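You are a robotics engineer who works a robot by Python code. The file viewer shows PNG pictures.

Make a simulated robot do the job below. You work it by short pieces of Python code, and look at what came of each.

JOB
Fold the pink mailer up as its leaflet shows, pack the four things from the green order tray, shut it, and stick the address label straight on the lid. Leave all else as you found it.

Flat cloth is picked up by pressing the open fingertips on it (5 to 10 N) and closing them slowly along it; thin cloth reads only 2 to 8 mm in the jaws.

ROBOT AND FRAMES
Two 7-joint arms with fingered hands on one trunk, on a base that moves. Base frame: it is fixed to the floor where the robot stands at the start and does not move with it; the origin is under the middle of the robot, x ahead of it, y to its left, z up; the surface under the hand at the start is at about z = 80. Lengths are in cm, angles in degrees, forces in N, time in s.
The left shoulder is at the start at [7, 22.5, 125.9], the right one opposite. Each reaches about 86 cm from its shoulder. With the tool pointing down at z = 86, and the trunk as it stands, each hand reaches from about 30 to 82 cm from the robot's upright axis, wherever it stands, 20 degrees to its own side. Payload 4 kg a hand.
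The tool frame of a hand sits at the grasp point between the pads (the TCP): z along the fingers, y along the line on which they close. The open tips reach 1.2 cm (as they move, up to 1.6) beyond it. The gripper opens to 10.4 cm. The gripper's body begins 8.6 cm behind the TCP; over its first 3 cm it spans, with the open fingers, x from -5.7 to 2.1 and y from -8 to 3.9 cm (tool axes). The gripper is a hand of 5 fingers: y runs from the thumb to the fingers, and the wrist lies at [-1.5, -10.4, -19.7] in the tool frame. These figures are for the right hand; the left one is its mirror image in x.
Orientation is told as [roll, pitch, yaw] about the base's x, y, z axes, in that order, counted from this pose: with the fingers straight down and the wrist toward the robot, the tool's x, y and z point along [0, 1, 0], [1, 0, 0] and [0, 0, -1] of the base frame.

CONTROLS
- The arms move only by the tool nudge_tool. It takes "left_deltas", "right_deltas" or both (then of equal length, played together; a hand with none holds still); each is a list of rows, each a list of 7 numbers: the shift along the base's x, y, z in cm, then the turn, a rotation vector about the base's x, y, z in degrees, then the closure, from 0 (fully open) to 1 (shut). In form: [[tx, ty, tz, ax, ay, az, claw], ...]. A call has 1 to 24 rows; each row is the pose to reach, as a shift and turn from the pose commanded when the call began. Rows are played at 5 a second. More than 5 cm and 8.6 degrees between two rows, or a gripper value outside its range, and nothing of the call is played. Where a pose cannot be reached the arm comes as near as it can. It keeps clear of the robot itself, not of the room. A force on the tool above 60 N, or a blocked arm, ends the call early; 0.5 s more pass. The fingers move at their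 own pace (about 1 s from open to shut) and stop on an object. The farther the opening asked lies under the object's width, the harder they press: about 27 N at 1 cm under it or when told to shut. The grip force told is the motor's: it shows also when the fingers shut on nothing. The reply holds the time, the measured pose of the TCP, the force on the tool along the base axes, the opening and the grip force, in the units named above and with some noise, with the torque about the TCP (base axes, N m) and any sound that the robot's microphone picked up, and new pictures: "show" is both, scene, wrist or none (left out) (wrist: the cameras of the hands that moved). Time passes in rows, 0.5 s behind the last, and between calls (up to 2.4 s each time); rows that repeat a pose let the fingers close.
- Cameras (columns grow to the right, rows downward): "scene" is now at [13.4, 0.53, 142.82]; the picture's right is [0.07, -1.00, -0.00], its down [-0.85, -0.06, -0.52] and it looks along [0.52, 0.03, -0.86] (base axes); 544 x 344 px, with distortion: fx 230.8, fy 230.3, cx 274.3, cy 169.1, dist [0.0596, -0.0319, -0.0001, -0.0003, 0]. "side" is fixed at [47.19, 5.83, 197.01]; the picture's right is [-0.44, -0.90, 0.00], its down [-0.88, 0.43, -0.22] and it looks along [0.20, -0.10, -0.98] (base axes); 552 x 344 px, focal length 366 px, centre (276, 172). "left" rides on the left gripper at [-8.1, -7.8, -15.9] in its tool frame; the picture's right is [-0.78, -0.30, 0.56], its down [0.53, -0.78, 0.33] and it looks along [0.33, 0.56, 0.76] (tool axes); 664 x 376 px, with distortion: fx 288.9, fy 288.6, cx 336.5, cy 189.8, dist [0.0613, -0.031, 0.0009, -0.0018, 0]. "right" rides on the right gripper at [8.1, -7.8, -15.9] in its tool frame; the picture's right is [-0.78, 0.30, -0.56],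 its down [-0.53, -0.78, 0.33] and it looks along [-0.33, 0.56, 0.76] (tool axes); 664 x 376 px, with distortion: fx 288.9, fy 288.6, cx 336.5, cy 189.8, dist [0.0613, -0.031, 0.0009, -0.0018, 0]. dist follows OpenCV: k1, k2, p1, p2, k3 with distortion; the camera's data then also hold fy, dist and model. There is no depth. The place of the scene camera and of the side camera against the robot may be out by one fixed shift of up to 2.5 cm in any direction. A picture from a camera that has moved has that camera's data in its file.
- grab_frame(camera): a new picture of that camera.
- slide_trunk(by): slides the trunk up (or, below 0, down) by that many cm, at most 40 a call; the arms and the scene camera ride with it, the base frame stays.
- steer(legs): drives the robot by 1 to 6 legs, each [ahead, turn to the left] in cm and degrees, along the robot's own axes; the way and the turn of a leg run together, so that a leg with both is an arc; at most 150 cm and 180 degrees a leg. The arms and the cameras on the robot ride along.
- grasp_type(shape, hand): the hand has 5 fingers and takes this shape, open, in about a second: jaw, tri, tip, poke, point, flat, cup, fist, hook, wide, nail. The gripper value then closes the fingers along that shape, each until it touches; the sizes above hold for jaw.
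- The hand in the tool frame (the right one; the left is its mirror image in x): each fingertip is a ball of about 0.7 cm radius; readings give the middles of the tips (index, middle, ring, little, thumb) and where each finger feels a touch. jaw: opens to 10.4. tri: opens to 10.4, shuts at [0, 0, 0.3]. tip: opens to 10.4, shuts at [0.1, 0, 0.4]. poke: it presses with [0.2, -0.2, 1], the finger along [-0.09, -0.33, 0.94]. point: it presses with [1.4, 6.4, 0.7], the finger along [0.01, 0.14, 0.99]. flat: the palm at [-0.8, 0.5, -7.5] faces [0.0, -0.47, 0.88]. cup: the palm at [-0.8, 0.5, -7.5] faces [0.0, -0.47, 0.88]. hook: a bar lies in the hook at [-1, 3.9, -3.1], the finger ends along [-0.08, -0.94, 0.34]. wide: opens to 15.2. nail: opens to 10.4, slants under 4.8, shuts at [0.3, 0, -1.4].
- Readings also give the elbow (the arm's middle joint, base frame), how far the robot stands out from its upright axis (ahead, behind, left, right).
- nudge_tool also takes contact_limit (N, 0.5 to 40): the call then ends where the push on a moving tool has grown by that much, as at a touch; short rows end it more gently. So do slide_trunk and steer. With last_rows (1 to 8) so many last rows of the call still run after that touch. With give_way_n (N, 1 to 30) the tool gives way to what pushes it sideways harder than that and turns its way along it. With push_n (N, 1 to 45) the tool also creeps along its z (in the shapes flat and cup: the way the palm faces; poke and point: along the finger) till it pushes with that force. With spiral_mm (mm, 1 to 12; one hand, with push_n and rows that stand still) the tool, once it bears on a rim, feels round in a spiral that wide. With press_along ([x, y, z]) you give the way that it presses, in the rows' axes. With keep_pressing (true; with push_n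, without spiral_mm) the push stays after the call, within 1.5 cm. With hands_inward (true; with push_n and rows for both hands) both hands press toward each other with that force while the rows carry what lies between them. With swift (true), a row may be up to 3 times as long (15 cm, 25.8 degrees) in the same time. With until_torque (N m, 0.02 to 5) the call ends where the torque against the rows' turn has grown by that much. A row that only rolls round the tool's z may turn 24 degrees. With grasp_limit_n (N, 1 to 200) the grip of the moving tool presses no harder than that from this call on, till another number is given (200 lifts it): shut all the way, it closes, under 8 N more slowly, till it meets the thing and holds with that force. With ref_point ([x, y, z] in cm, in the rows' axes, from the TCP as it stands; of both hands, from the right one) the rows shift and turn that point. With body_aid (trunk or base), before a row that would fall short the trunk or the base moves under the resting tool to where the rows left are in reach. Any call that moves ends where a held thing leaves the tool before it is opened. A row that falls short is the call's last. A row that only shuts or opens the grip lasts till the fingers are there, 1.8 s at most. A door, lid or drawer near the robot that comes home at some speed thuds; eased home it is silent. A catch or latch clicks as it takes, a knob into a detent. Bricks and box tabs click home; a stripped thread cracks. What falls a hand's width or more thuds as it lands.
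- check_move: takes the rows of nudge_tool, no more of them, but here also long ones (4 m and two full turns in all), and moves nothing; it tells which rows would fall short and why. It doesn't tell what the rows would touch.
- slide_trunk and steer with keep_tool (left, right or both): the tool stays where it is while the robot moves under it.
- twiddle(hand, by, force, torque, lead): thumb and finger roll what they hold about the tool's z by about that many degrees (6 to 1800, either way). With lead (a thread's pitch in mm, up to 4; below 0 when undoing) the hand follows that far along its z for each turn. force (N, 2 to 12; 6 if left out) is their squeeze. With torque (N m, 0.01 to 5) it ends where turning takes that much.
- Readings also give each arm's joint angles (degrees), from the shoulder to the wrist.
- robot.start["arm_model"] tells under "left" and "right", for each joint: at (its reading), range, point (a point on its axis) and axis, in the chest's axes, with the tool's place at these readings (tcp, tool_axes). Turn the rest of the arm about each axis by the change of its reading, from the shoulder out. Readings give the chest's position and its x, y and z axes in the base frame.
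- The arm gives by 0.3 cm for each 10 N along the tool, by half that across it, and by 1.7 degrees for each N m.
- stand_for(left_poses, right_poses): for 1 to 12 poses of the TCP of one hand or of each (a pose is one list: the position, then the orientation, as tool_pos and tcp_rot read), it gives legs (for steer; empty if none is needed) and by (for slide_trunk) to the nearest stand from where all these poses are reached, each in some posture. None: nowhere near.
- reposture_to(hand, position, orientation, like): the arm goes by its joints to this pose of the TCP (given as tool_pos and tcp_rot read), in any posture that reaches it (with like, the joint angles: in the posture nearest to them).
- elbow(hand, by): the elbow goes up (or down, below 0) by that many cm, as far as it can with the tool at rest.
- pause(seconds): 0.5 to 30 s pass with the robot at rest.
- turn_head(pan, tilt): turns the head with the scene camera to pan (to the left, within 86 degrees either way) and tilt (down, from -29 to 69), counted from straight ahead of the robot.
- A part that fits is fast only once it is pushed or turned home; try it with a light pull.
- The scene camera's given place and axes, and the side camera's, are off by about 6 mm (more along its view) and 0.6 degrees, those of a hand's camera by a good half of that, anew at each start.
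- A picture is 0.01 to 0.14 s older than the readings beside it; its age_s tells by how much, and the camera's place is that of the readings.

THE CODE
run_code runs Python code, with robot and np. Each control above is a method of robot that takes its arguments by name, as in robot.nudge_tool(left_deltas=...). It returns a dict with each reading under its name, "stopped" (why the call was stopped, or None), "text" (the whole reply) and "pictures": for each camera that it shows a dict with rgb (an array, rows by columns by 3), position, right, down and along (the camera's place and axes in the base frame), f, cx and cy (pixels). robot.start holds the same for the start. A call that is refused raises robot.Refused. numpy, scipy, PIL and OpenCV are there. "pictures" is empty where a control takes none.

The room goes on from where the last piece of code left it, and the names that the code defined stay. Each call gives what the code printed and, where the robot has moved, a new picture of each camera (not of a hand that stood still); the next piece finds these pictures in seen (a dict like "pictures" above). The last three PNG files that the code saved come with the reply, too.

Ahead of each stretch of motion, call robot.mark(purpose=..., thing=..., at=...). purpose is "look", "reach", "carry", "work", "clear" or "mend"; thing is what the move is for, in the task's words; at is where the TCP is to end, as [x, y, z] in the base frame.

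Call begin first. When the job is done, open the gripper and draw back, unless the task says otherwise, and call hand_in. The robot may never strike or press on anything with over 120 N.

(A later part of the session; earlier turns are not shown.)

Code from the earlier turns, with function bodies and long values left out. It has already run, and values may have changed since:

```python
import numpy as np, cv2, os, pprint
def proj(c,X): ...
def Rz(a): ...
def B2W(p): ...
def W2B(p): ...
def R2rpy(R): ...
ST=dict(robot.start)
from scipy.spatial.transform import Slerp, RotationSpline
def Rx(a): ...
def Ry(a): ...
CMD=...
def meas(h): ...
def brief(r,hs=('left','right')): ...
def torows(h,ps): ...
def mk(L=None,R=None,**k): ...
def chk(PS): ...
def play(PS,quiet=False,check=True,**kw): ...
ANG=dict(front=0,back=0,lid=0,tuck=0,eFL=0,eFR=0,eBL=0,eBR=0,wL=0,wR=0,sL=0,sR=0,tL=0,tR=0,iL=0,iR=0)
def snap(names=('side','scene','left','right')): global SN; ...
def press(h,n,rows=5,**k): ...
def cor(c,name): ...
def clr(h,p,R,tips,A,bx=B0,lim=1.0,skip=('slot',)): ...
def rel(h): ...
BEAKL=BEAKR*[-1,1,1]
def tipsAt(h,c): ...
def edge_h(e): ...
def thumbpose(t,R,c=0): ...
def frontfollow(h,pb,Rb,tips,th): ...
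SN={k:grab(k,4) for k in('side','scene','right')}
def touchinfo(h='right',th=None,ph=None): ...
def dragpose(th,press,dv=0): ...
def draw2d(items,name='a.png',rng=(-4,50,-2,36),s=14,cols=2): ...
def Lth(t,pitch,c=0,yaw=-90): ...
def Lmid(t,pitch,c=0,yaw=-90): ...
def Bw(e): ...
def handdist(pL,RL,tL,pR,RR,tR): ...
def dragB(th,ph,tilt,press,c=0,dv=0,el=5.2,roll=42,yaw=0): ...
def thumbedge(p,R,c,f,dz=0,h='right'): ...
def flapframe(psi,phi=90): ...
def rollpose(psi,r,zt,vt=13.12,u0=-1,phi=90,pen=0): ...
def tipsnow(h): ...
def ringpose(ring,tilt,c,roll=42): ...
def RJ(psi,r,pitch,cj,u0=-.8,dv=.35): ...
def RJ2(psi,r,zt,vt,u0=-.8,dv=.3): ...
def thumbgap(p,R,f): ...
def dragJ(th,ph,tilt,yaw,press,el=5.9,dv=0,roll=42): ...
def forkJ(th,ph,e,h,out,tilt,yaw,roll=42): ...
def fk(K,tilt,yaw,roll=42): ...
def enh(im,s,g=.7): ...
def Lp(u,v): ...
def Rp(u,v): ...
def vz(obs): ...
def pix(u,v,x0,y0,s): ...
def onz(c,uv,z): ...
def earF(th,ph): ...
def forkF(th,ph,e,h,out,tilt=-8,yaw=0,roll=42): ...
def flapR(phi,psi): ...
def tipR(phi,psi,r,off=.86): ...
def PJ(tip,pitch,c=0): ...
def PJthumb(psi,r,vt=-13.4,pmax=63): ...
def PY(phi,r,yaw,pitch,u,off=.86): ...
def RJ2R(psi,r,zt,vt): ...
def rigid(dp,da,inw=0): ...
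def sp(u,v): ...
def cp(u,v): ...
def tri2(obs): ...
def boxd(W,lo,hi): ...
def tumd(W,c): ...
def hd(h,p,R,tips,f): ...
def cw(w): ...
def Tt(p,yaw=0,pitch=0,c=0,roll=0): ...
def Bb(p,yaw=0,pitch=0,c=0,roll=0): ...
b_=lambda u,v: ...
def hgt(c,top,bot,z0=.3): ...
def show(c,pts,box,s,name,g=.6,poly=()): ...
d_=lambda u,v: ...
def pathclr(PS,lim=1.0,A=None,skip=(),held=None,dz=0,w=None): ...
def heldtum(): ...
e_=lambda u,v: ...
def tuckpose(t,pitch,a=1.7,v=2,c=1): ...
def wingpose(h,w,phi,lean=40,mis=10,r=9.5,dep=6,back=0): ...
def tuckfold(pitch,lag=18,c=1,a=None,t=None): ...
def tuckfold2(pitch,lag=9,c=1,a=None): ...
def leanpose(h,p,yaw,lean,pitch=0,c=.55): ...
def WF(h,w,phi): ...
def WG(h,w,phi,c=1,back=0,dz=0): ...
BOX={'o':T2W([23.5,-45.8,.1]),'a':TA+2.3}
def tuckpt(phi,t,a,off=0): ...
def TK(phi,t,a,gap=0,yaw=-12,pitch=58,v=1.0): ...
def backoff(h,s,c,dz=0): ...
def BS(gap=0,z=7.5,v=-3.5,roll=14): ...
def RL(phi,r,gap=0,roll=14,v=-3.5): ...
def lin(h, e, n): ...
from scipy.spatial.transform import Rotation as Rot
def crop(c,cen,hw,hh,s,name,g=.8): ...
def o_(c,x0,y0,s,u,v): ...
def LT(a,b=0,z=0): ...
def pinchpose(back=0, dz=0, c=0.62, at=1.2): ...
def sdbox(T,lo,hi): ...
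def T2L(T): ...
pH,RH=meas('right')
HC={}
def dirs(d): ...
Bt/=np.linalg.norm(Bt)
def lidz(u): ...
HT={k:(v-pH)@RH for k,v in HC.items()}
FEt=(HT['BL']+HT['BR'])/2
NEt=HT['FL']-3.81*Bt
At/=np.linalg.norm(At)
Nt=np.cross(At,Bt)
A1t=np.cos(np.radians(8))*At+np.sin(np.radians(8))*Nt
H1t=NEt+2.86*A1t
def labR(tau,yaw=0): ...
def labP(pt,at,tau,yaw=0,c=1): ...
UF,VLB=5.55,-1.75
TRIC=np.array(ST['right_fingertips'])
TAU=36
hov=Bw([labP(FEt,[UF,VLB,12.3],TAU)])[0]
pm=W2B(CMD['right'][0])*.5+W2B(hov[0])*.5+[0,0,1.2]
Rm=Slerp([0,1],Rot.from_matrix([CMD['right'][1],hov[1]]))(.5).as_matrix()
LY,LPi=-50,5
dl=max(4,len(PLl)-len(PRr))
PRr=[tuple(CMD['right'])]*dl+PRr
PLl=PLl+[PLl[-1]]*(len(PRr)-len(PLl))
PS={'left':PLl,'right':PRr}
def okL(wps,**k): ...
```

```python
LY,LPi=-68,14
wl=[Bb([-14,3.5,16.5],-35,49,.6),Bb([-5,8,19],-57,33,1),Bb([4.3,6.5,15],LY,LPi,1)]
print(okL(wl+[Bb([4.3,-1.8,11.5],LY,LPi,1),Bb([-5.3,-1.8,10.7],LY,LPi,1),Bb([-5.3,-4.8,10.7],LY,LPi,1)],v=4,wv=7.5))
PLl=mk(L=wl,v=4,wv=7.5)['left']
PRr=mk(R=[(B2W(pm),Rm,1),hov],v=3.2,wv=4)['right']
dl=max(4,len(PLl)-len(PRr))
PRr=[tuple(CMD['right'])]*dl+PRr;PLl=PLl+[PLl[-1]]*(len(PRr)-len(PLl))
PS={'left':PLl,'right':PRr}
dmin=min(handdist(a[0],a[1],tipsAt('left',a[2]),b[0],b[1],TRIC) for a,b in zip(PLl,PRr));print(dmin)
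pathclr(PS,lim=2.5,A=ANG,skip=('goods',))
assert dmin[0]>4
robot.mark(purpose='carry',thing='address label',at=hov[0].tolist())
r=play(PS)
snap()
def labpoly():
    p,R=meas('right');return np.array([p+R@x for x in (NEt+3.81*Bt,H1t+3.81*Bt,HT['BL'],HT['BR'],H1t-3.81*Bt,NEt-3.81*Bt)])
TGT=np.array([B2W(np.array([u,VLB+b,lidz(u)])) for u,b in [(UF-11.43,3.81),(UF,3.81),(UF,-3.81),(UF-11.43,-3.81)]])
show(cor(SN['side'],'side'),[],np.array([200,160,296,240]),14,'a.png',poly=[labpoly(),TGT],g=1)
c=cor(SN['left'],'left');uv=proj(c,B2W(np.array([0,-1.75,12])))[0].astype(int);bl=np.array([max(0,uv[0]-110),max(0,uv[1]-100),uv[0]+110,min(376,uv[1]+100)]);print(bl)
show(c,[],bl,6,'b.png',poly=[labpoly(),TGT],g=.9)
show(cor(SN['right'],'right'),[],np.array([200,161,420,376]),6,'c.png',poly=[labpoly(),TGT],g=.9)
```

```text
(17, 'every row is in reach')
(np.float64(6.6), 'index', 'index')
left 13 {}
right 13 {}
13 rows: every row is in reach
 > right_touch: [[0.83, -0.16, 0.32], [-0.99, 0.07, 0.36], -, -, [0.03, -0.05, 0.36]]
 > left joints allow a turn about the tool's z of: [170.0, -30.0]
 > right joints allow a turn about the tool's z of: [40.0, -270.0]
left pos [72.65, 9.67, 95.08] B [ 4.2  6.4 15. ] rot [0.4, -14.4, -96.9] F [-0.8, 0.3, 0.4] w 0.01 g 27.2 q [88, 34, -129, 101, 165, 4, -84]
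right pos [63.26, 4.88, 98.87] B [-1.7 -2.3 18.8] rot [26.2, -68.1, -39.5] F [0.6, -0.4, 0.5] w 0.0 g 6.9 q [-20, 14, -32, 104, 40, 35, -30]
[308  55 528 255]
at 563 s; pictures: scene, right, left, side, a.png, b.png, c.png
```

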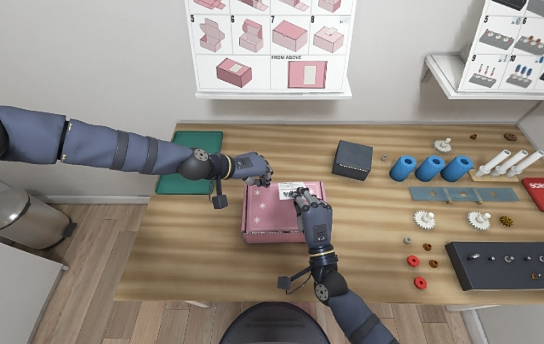

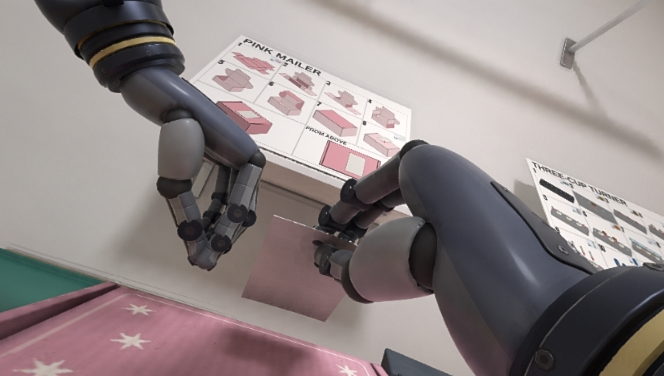

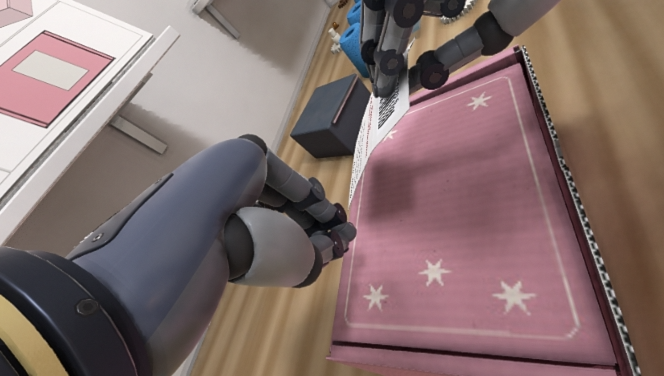

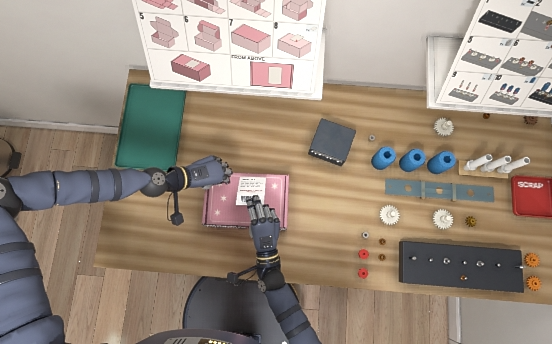

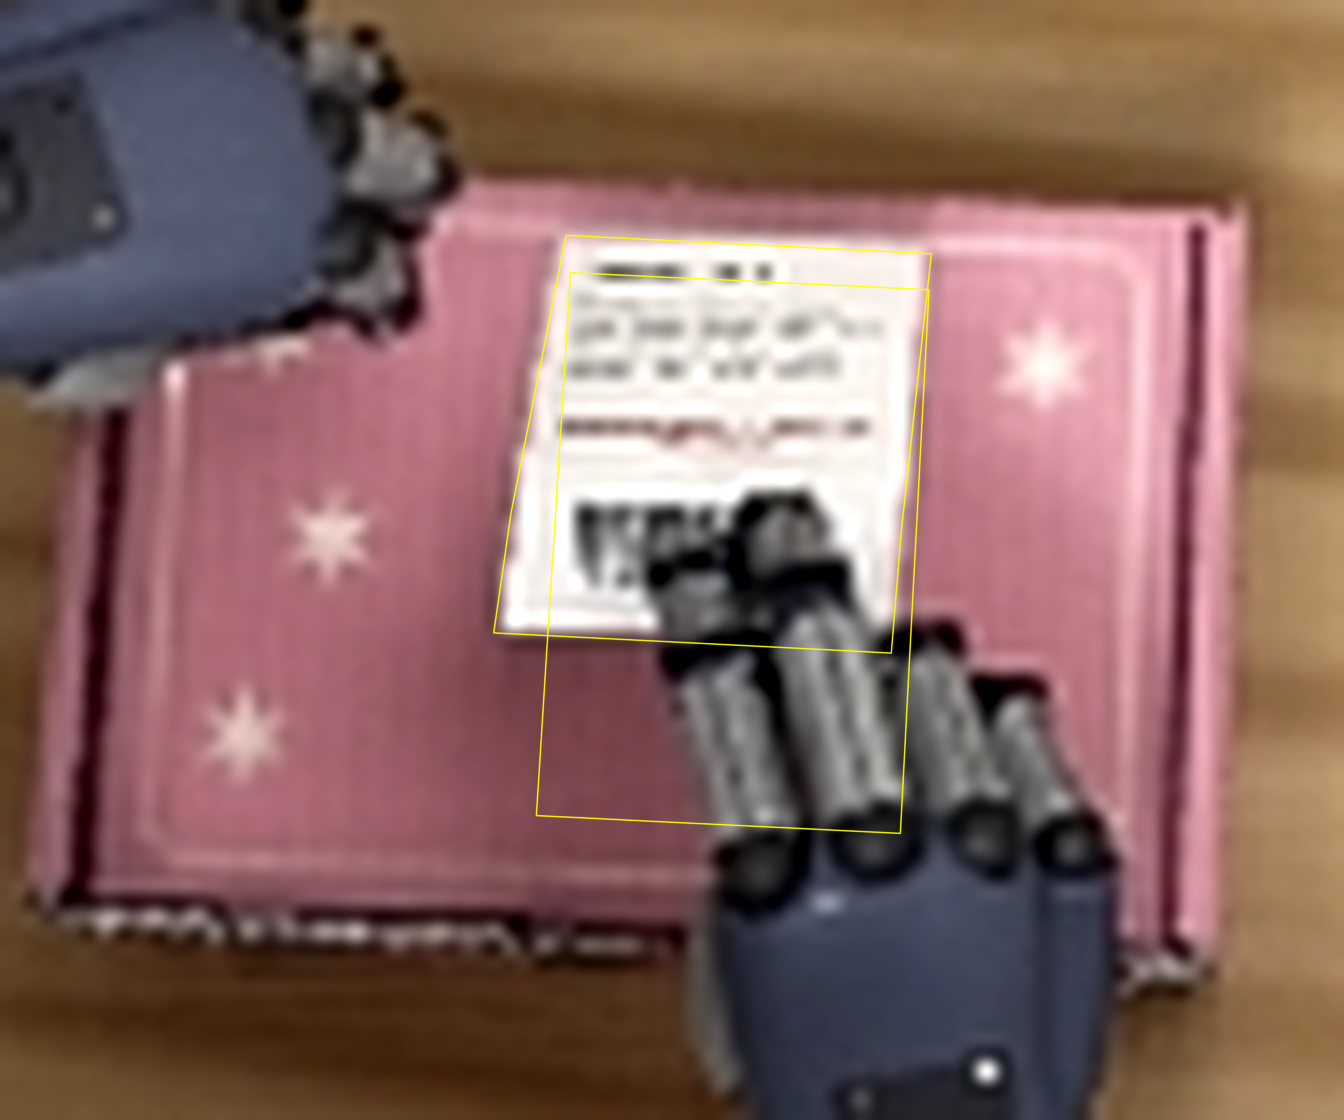

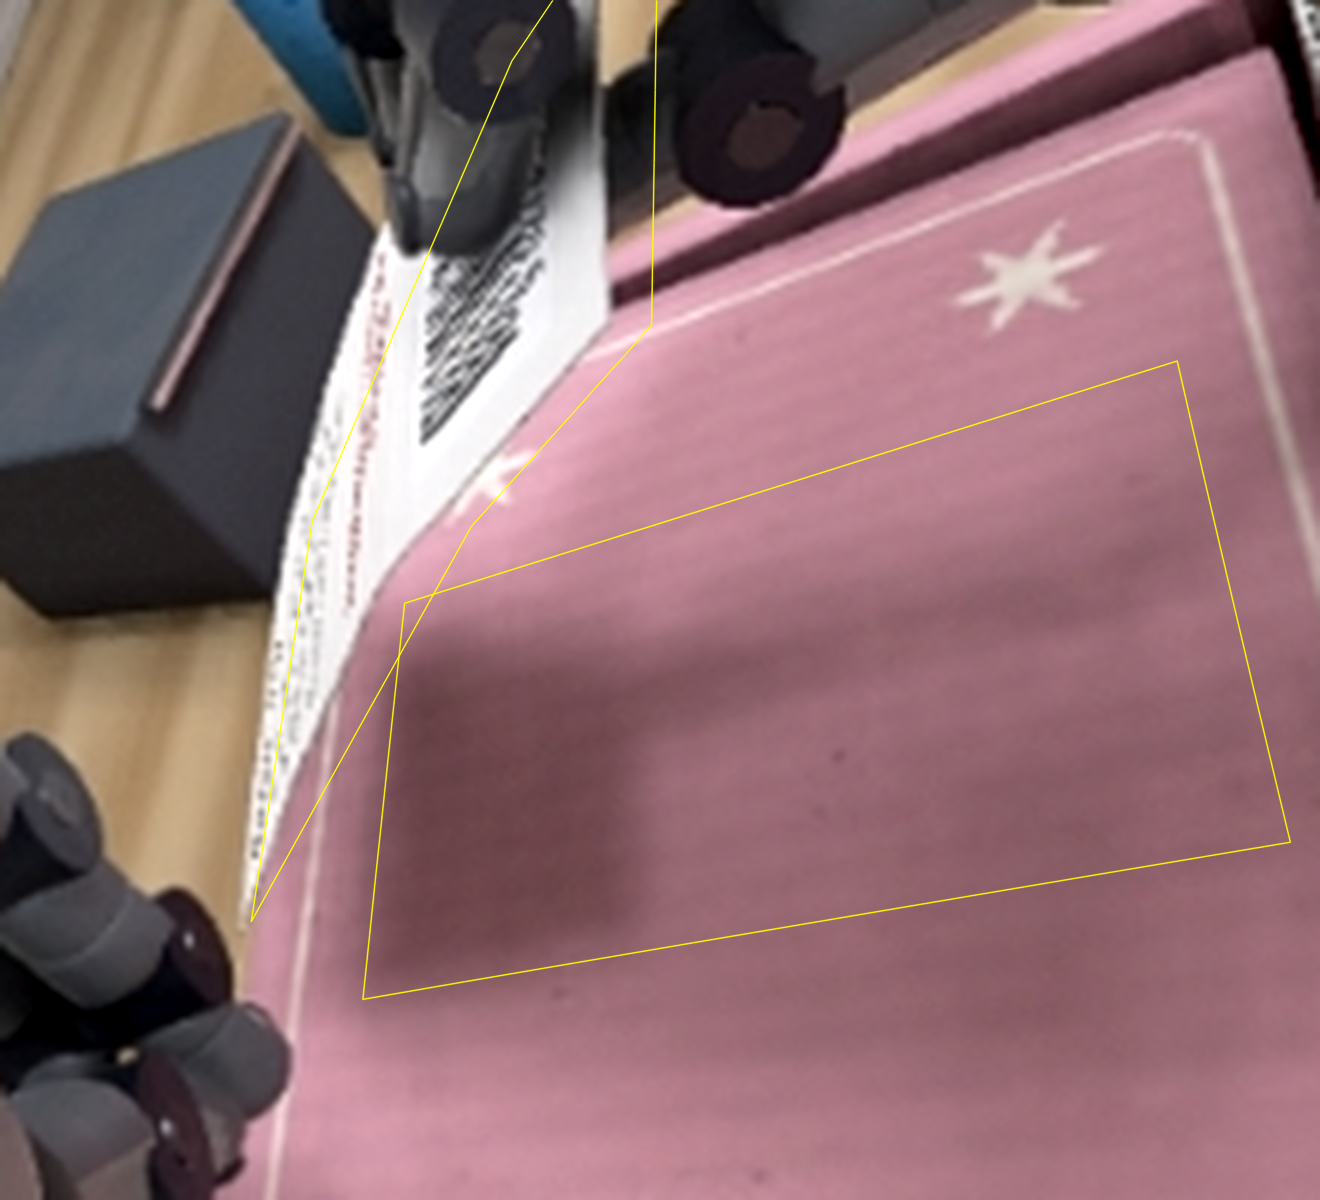

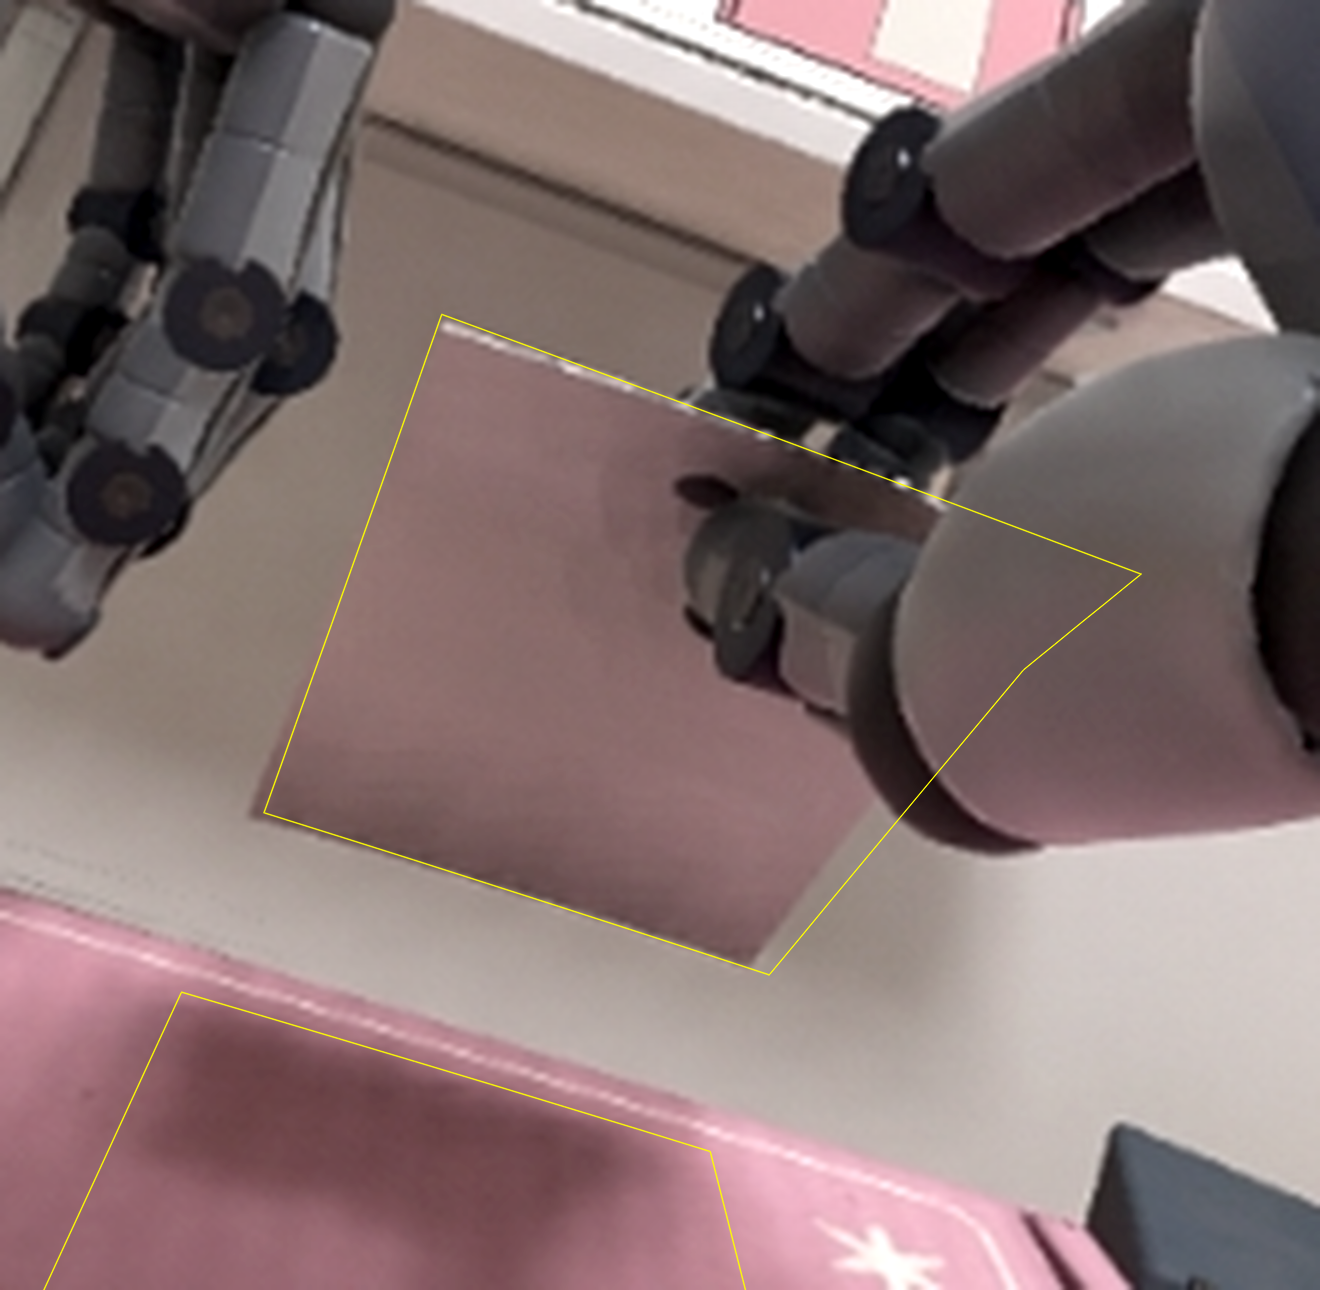

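```python
from scipy.optimize import least_squares
cR,cL,cS=cor(SN['right'],'right'),cor(SN['left'],'left'),cor(SN['side'],'side')
pts=[(cR,'FL',pix(441,326,200,161,6),1),(cR,'BL',pix(250,816,200,161,6),1),(cR,'BR',pix(750,963,200,161,6),1),
     (cL,'FL',pix(610,322,308,55,6),1),(cL,'BL',pix(243,927,308,55,6),1),
     (cS,'FL',pix(500,630,200,160,14),.7),(cS,'BL',pix(560,238,200,160,14),.7),(cS,'BR',pix(922,245,200,160,14),.7)]
lns=[(cR,'FL','FR',pix(940,504,200,161,6)),(cL,'FL','FR',pix(598,5,308,55,6))]
def labm(x):
    Rr=Rz(x[3])@Rx(x[4])@Ry(x[5]);o=x[:3]
    return {k:B2W(o+Rr@np.array(v)) for k,v in dict(FL=(0,3.81,0),FR=(0,-3.81,0),BL=(x[6],3.81,0),BR=(x[6],-3.81,0)).items()}
def res(x):
    m=labm(x);e=[]
    for c,k,uv,w in pts: e+=list((proj(c,m[k])[0]-uv)*w)
    for c,a,b,uv in lns:
        q=proj(c,np.linspace(m[a],m[b],60));i=np.linalg.norm(q-uv,axis=1).argmin();i=min(i,58);d=q[i+1]-q[i];d/=np.linalg.norm(d);e.append(1.5*(d[0]*(uv[1]-q[i][1])-d[1]*(uv[0]-q[i][0])))
    e.append((x[6]-11.36)*30);return e
s=least_squares(res,[-3.5,-1.75,19,0,0,36,11.36]);print(s.x.round(2),np.round(s.fun,1))
print({k:W2B(v).round(2) for k,v in labm(s.x).items()})
# lid stars in the two hand cameras
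for c,l in ((cL,[((374.5,297),4.3),((513.5,296.5),-4.5),(pix(1030,280,308,55,6),-4.5)]),):
    for uv,u in l: print(W2B(onz(c,uv,lidz(u)+.1)).round(2))
crop(cL,(450,200),150,170,4,'a.png',g=1)
```

```text
[-2.81 -1.92 19.22  1.9  -0.72 36.98 11.35] [ 2.5 -0.   0.1 -0.   0.4  0.2  0.1  2.  -0.3  2.   0.2 -0.9  0.  -0.7  0.2 -0.8  1.2 -1.1 -0.4]
{'FL': array([-2.93,  1.89, 19.17]), 'FR': array([-2.68, -5.73, 19.27]), 'BL': array([ 6.13,  2.1 , 12.35]), 'BR': array([ 6.38, -5.51, 12.44])}
[ 4.35  8.48 10.07]
[-4.34  8.46  9.46]
[-4.37 -8.07  9.46]
a.png 300 30 4
at 563 s; pictures: a.png
```

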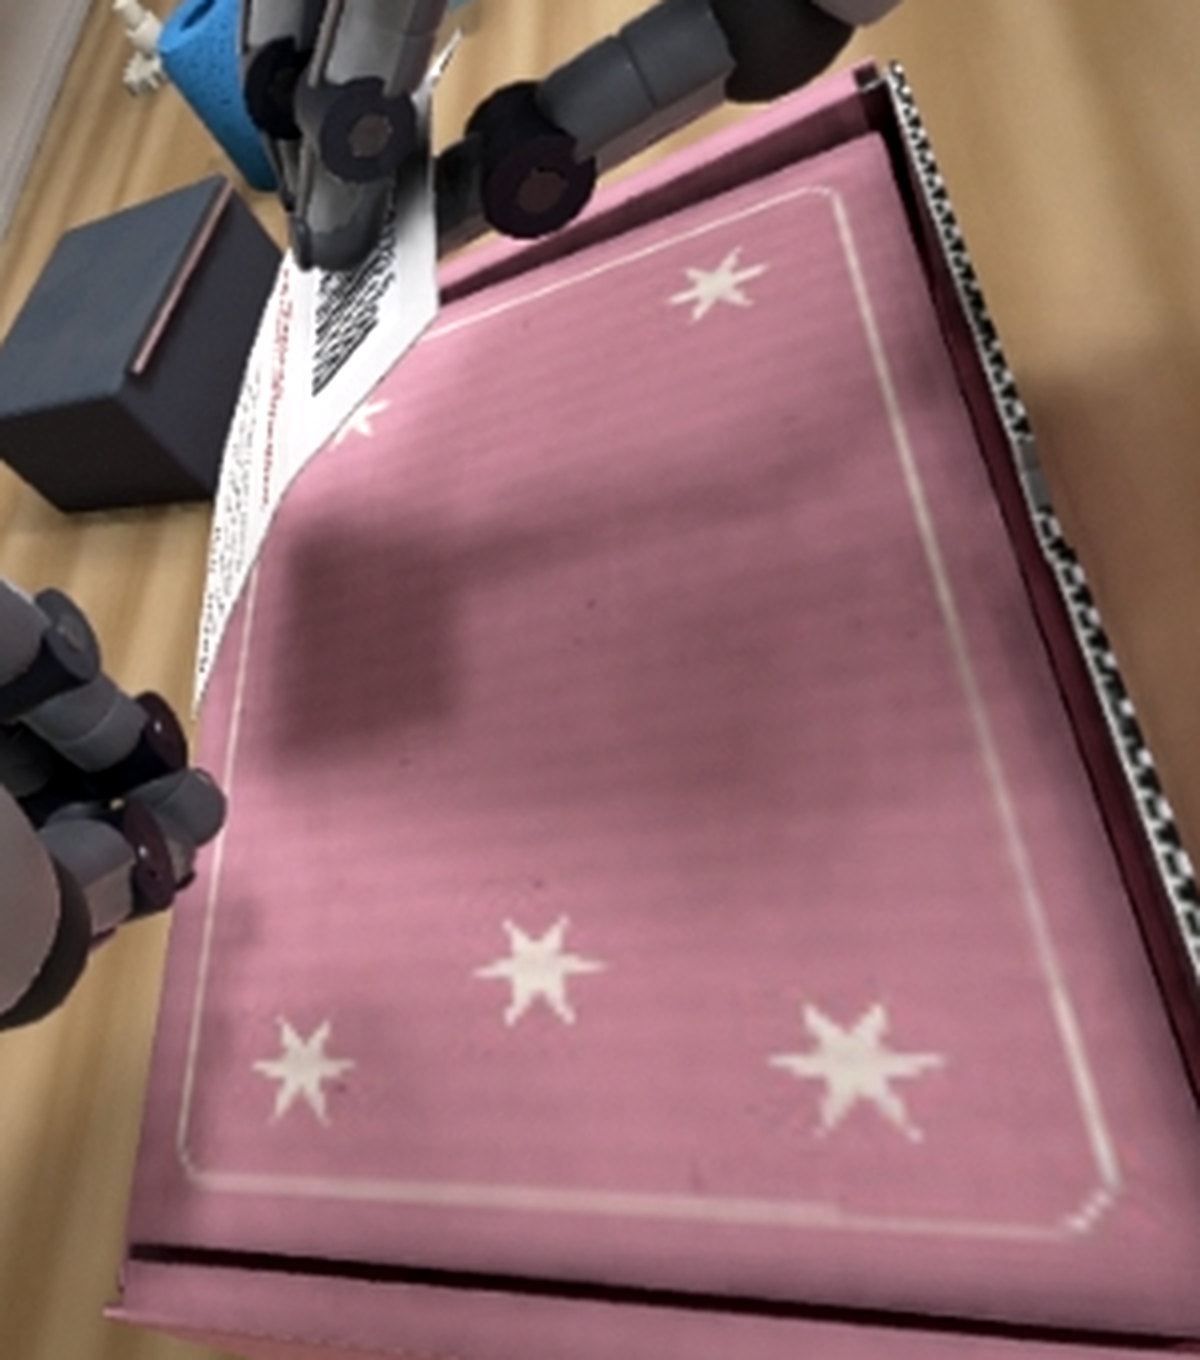

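```python
m=labm(s.x);pH,RH=meas('right');HT={k:(v-pH)@RH for k,v in m.items()}
Bt=HT['BL']-HT['BR'];Bt/=np.linalg.norm(Bt)
FEt=(HT['BL']+HT['BR'])/2;NEt=(HT['FL']+HT['FR'])/2
At=FEt-NEt;At/=np.linalg.norm(At);Nt=np.cross(At,Bt)
A1t=np.cos(np.radians(10))*At+np.sin(np.radians(10))*Nt;H1t=NEt+2.86*A1t
print(NEt.round(2),FEt.round(2),Bt.round(3))
UF,VLB,TAU=5.7,-1.62,37
e0=labP(FEt,[UF,VLB,11.2],TAU);e1=labP(FEt,[UF,VLB,10.22],TAU)
h1=e1[0]+e1[1]@H1t;print('H1 at touch',h1.round(2),np.linalg.norm(h1-[UF,VLB,10.22]).round(2))
path=[e0,e1]
for z,L_ in ((14.9,8.53),(13.9,8.55),(12.9,8.53),(12.25,8.48),(12.0,8.45)):
    path.append(labP(H1t,[UF-np.sqrt(L_**2-(z-10.22)**2),VLB,z],TAU))
for e in path: print(e[0].round(2))
PS={'right':Bw(path)}
pw,Rw,_=PS['right'][-1];print(clr('right',pw,Rw,TRIC,ANG,bx=BOX,lim=2.5,skip=('slot','e','i','w','tuck','floor')))
print(np.degrees(Rot.from_matrix(Rw@CMD['right'][1].T).as_rotvec()).round(1),W2B(CMD['right'][0]).round(2))
robot.mark(purpose='carry',thing='address label',at=pw.tolist())
r=play(PS,contact_limit=5)
snap()
TGT=np.array([B2W(np.array([u,VLB+b,lidz(u)])) for u,b in [(UF-11.43,3.81),(UF,3.81),(UF,-3.81),(UF-11.43,-3.81)]])
show(cor(SN['side'],'side'),[],np.array([200,160,296,240]),14,'a.png',poly=[TGT],g=1)
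show(cor(SN['left'],'left'),[],np.array([330,40,570,260]),6,'b.png',poly=[TGT],g=.9)
show(cor(SN['right'],'right'),[],np.array([180,150,420,330]),6,'c.png',poly=[TGT],g=.8)
```

```text
[ 0.7  -0.01 -1.01] [-2.34 -3.03  9.49] [ 0.96 -0.09  0.25]
H1 at touch [-0.81 -1.62 15.75] 8.54
[-2.3  -2.04 17.57]
[-2.3  -2.04 16.59]
[-2.92 -2.04 15.74]
[-3.5  -2.04 14.74]
[-3.88 -2.04 13.74]
[-4.02 -2.04 13.09]
[-4.05 -2.04 12.84]
{'front': (1.1, 'thumb'), 'lid': (2.0, 'thumb')}
[ 0.7 -0.2 -2. ] [-2.06 -2.23 18.56]
7 rows: every row is in reach
 > right_touch: [[0.8, -0.13, 0.25], [-1.0, 0.14, 0.34], -, -, [-0.02, -0.12, 0.25]]
 > right joints allow a turn about the tool's z of: [50.0, -250.0]
right pos [61.47, 6.14, 93.05] B [-3.9 -2.1 13. ] rot [27.5, -68.1, -42.6] F [-0.1, -0.3, -0.2] w 0.0 g 7.1 q [-19, 13, -35, 92, 36, 47, -26]
at 566 s; pictures: scene, right, side, a.png, b.png, c.png
```

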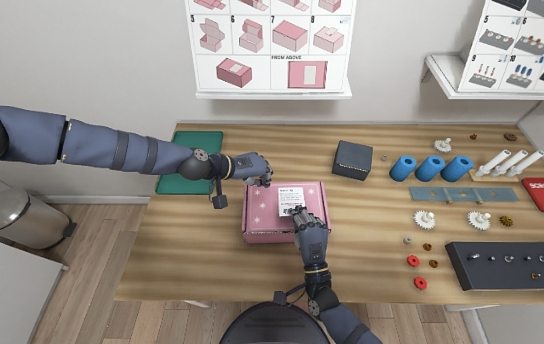

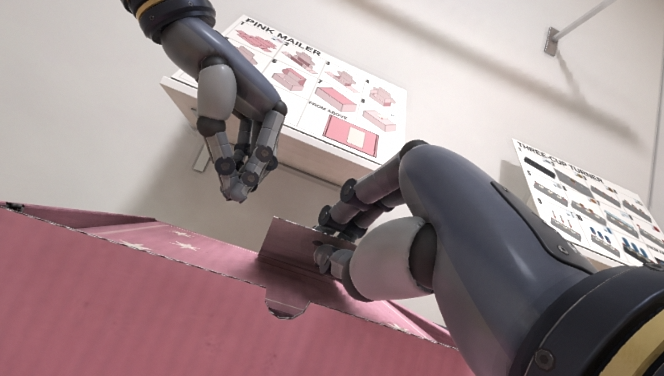

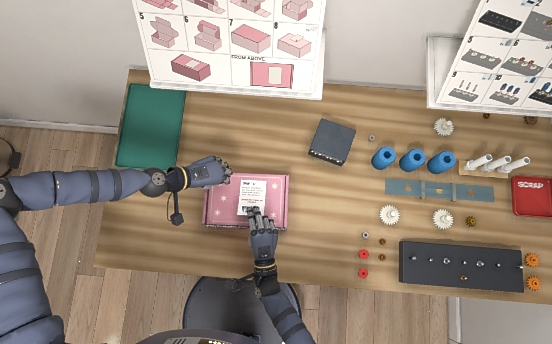

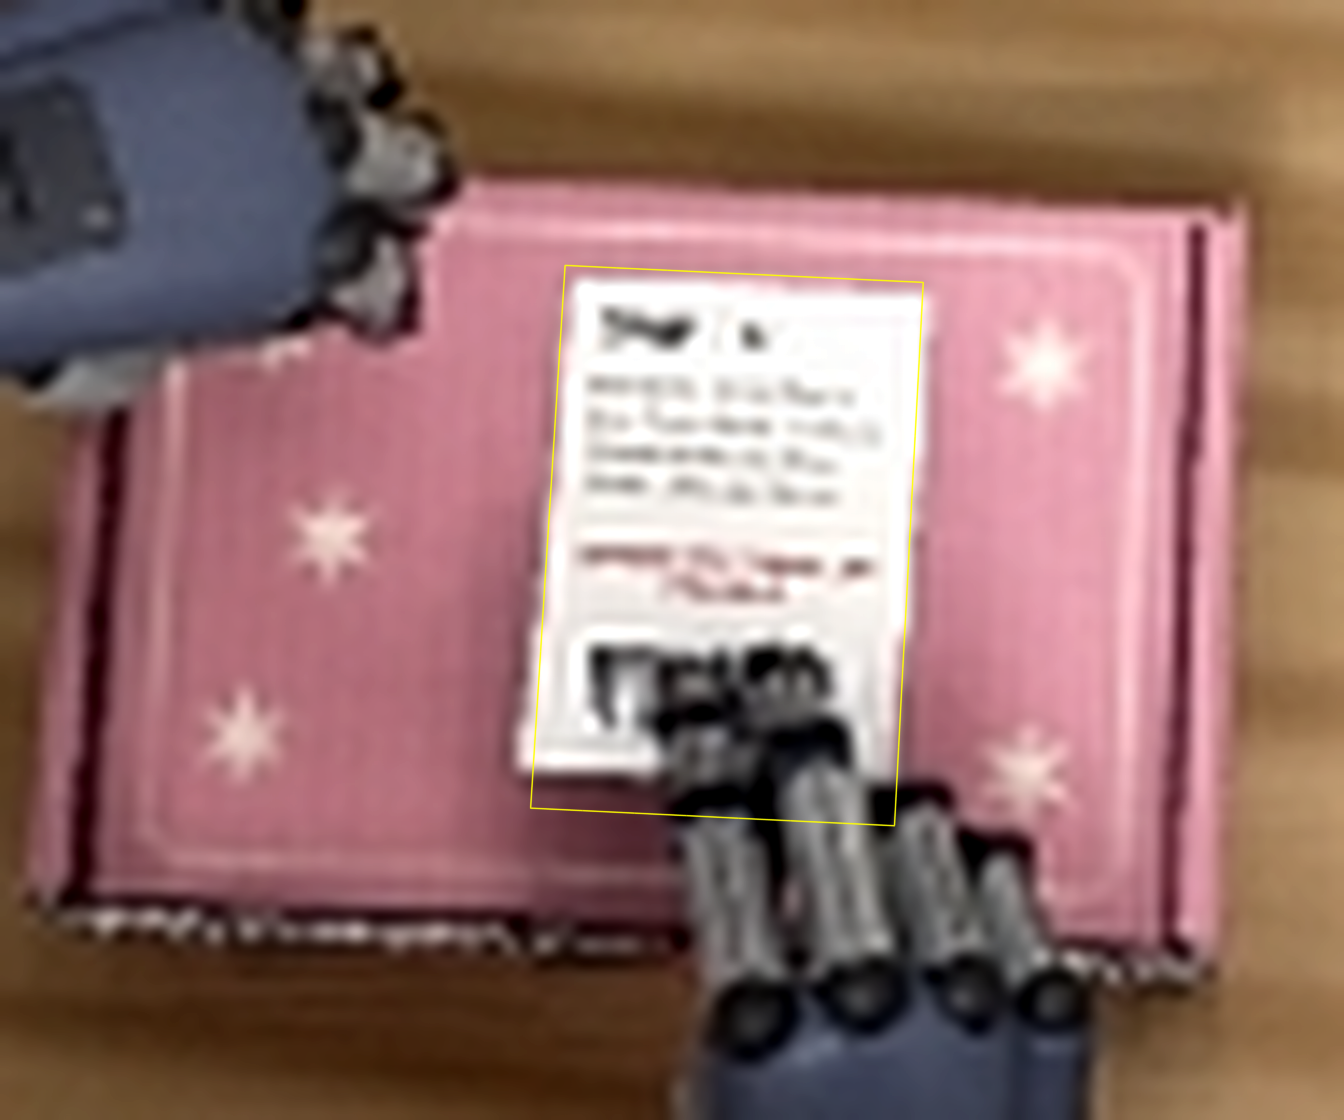

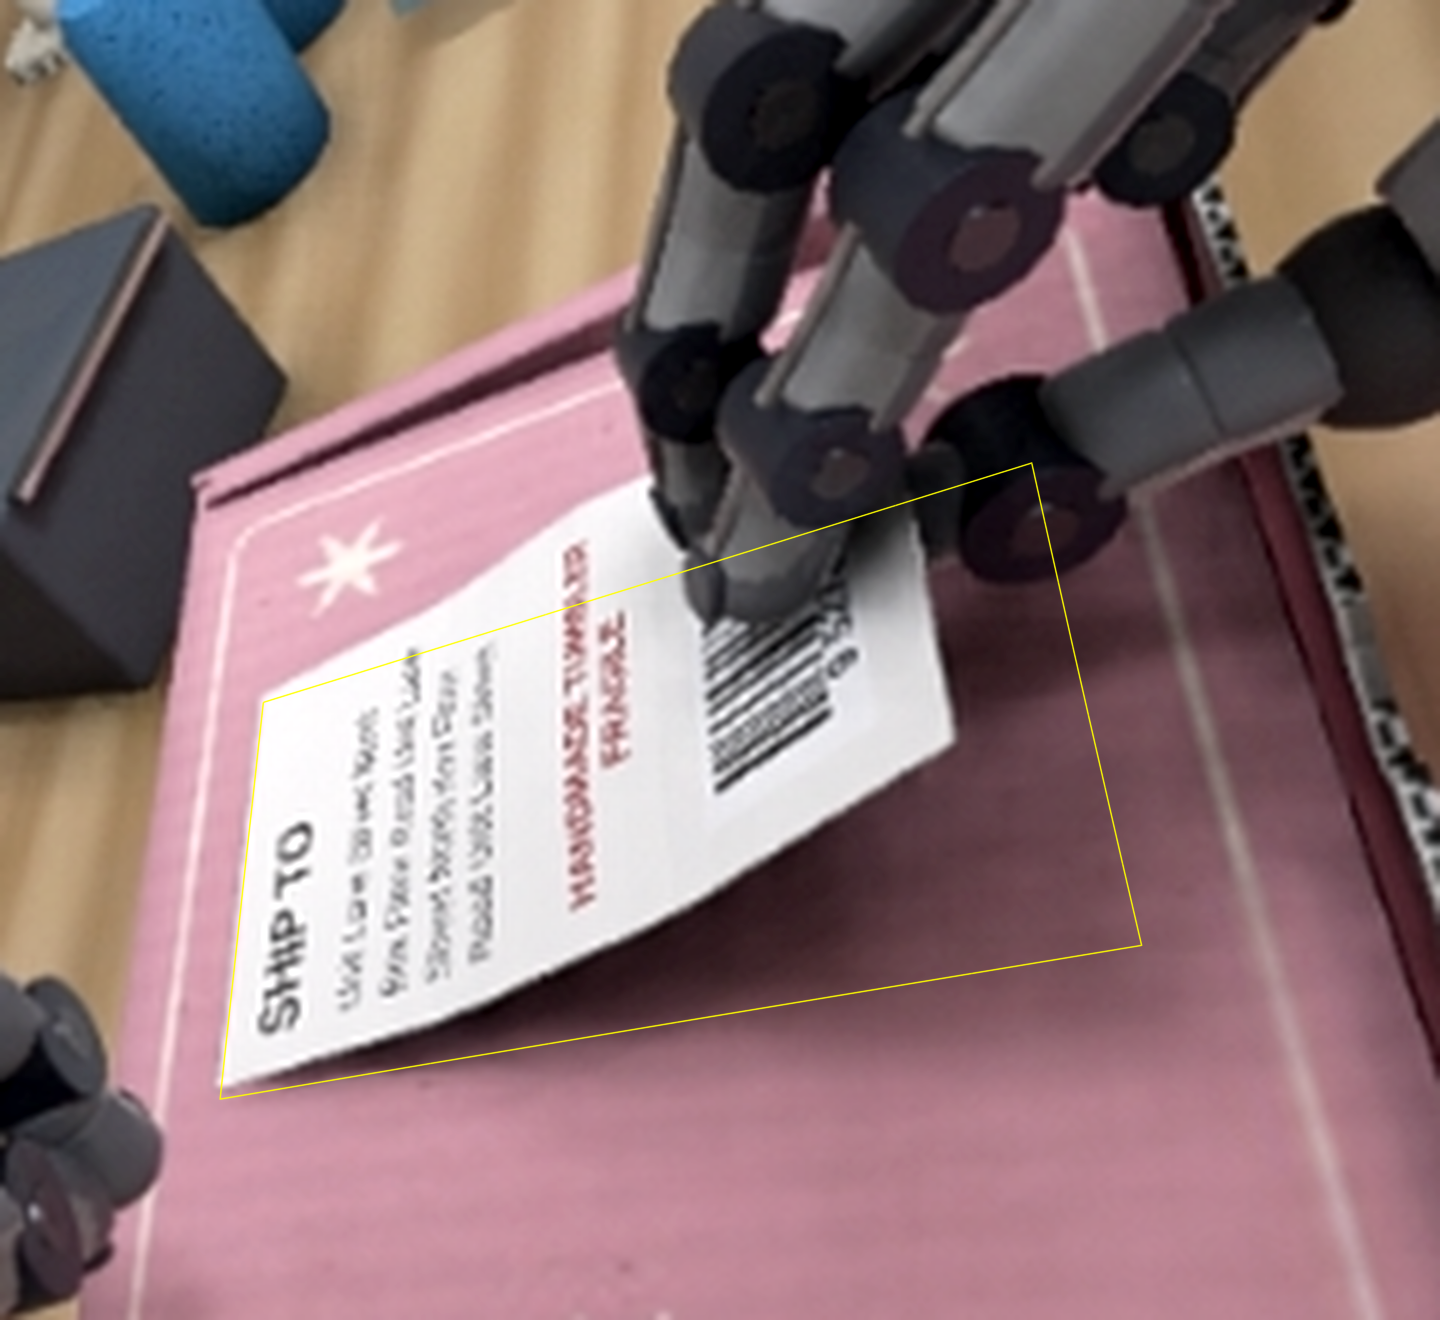

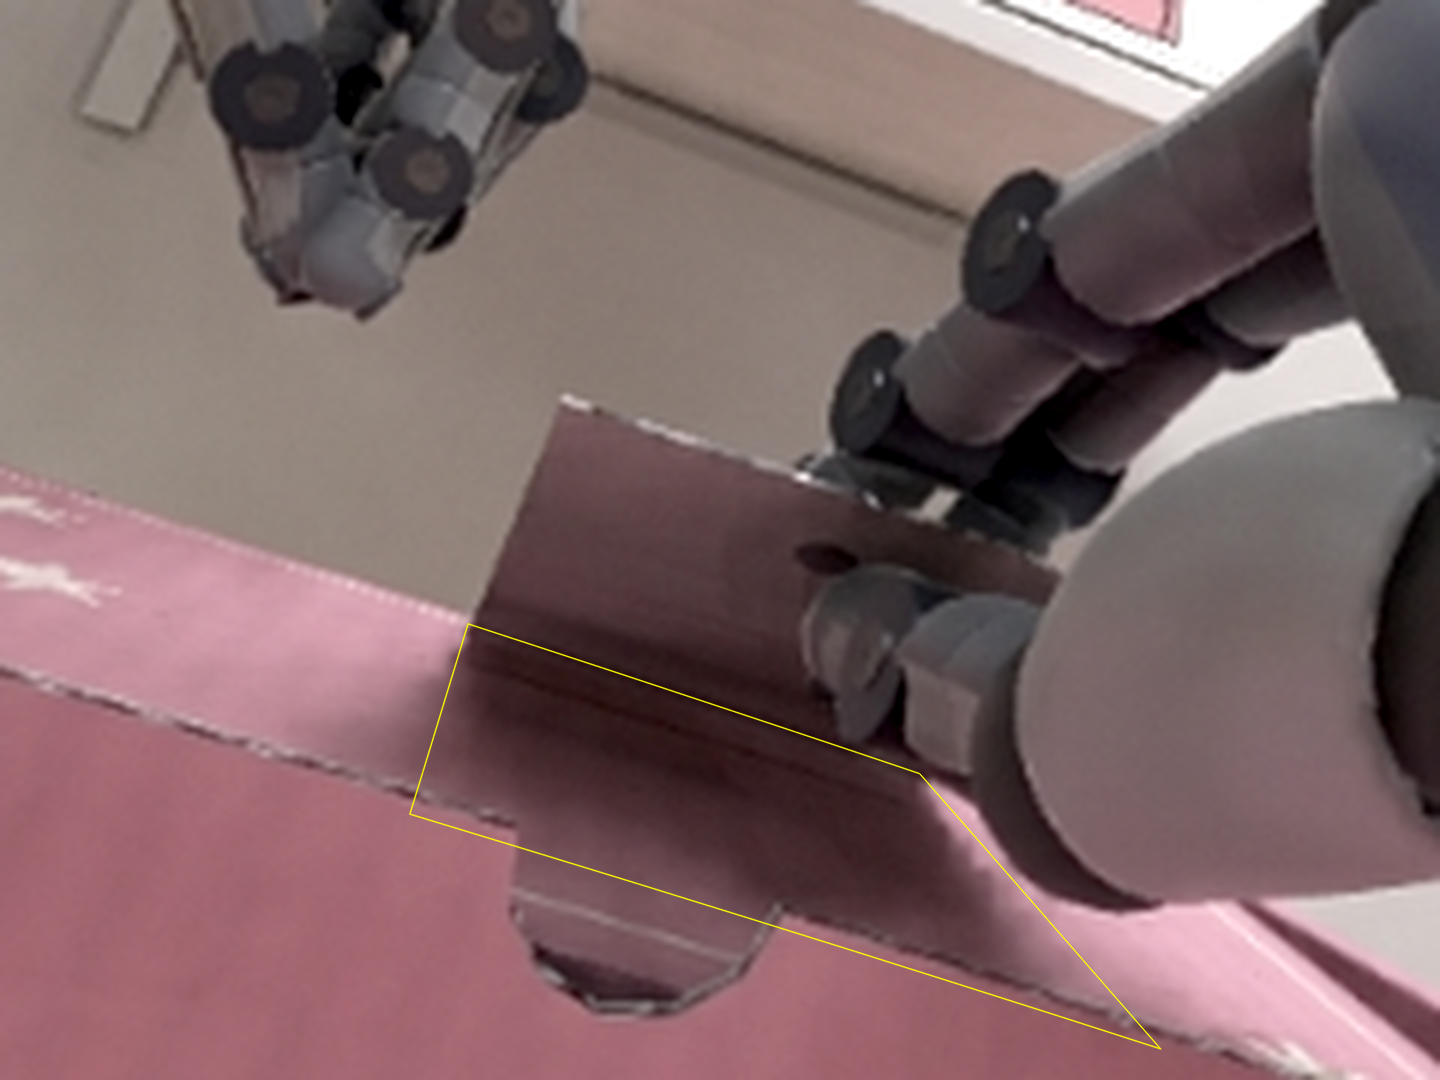

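```python
wl=[Bb([4.2,1.5,13.3],LY,LPi,1),Bb([4.2,-1.5,11.75],LY,LPi,1)]
PS=mk(L=wl,v=2.2)
pR,RR_=meas('right');print(min(handdist(a[0],a[1],tipsAt('left',1),pR,RR_,TRIC) for a in PS['left']))
robot.mark(purpose='reach',thing='address label',at=PS['left'][-1][0].tolist())
r=play(PS)
robot.mark(purpose='work',thing='address label',at=B2W(np.array([4.2,-1.5,11.2])).tolist())
r=press('left',6,rows=6,press_along=[0,0,-1])
touchinfo('left');brief(r,['right'])
snap()
show(cor(SN['side'],'side'),[],np.array([200,160,296,240]),14,'a.png',poly=[TGT],g=1)
show(cor(SN['left'],'left'),[],np.array([290,110,570,370]),5,'b.png',poly=[TGT],g=.9)
show(cor(SN['right'],'right'),[],np.array([180,150,420,330]),6,'c.png',poly=[TGT],g=.8)
```

```text
(np.float64(4.9), 'thumb', 'index')
6 rows: every row is in reach
 > right_touch: [[0.71, -0.07, 0.32], [-1.01, 0.11, 0.34], -, -, [-0.02, -0.12, 0.3]]
 > left joints allow a turn about the tool's z of: [170.0, -20.0]
left pos [68.82, 2.79, 91.72] B [ 4.1 -1.5 11.6] rot [0.4, -14.4, -96.8] F [-0.4, 0.0, -1.4] w 0.01 g 27.1 q [86, 18, -133, 92, 149, 11, -58]
 > left_mean force: [-0.32, 0.52, 4.15]
 > left_still pressing with: 6
 > right_mean force: [0.78, -0.37, -0.42]
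 > right_touch: [[0.76, -0.1, 0.38], [-1.02, 0.01, 0.24], -, -, [-0.16, -0.22, 0.25]]
 > left joints allow a turn about the tool's z of: [170.0, -20.0]
left pos [68.96, 2.71, 91.41] B [ 4.3 -1.5 11.3] rot [0.4, -14.6, -96.8] F [-0.2, -0.1, 7.0] w 0.01 g 27.3 q [85, 18, -133, 92, 148, 11, -58]
middle [1.59, 4.39, 1.22] box [ 7.49 -5.1  11.25] 
ring [3.06, 4.38, 0.76] box [ 8.81 -4.44 11.7 ] 
F box [-0.1 -0.2  7. ]
 > left_mean force: [-0.32, 0.52, 4.15]
 > left_still pressing with: 6
 > right_mean force: [0.78, -0.37, -0.42]
 > right_touch: [[0.76, -0.1, 0.38], [-1.02, 0.01, 0.24], -, -, [-0.16, -0.22, 0.25]]
 > left joints allow a turn about the tool's z of: [170.0, -20.0]
right pos [61.48, 6.21, 93.16] B [-3.9 -2.  13.1] rot [27.5, -68.2, -42.6] F [1.8, -0.8, -1.2] w 0.0 g 6.7 q [-20, 13, -35, 92, 36, 47, -26]
at 570 s; pictures: scene, left, side, a.png, b.png, c.png
```

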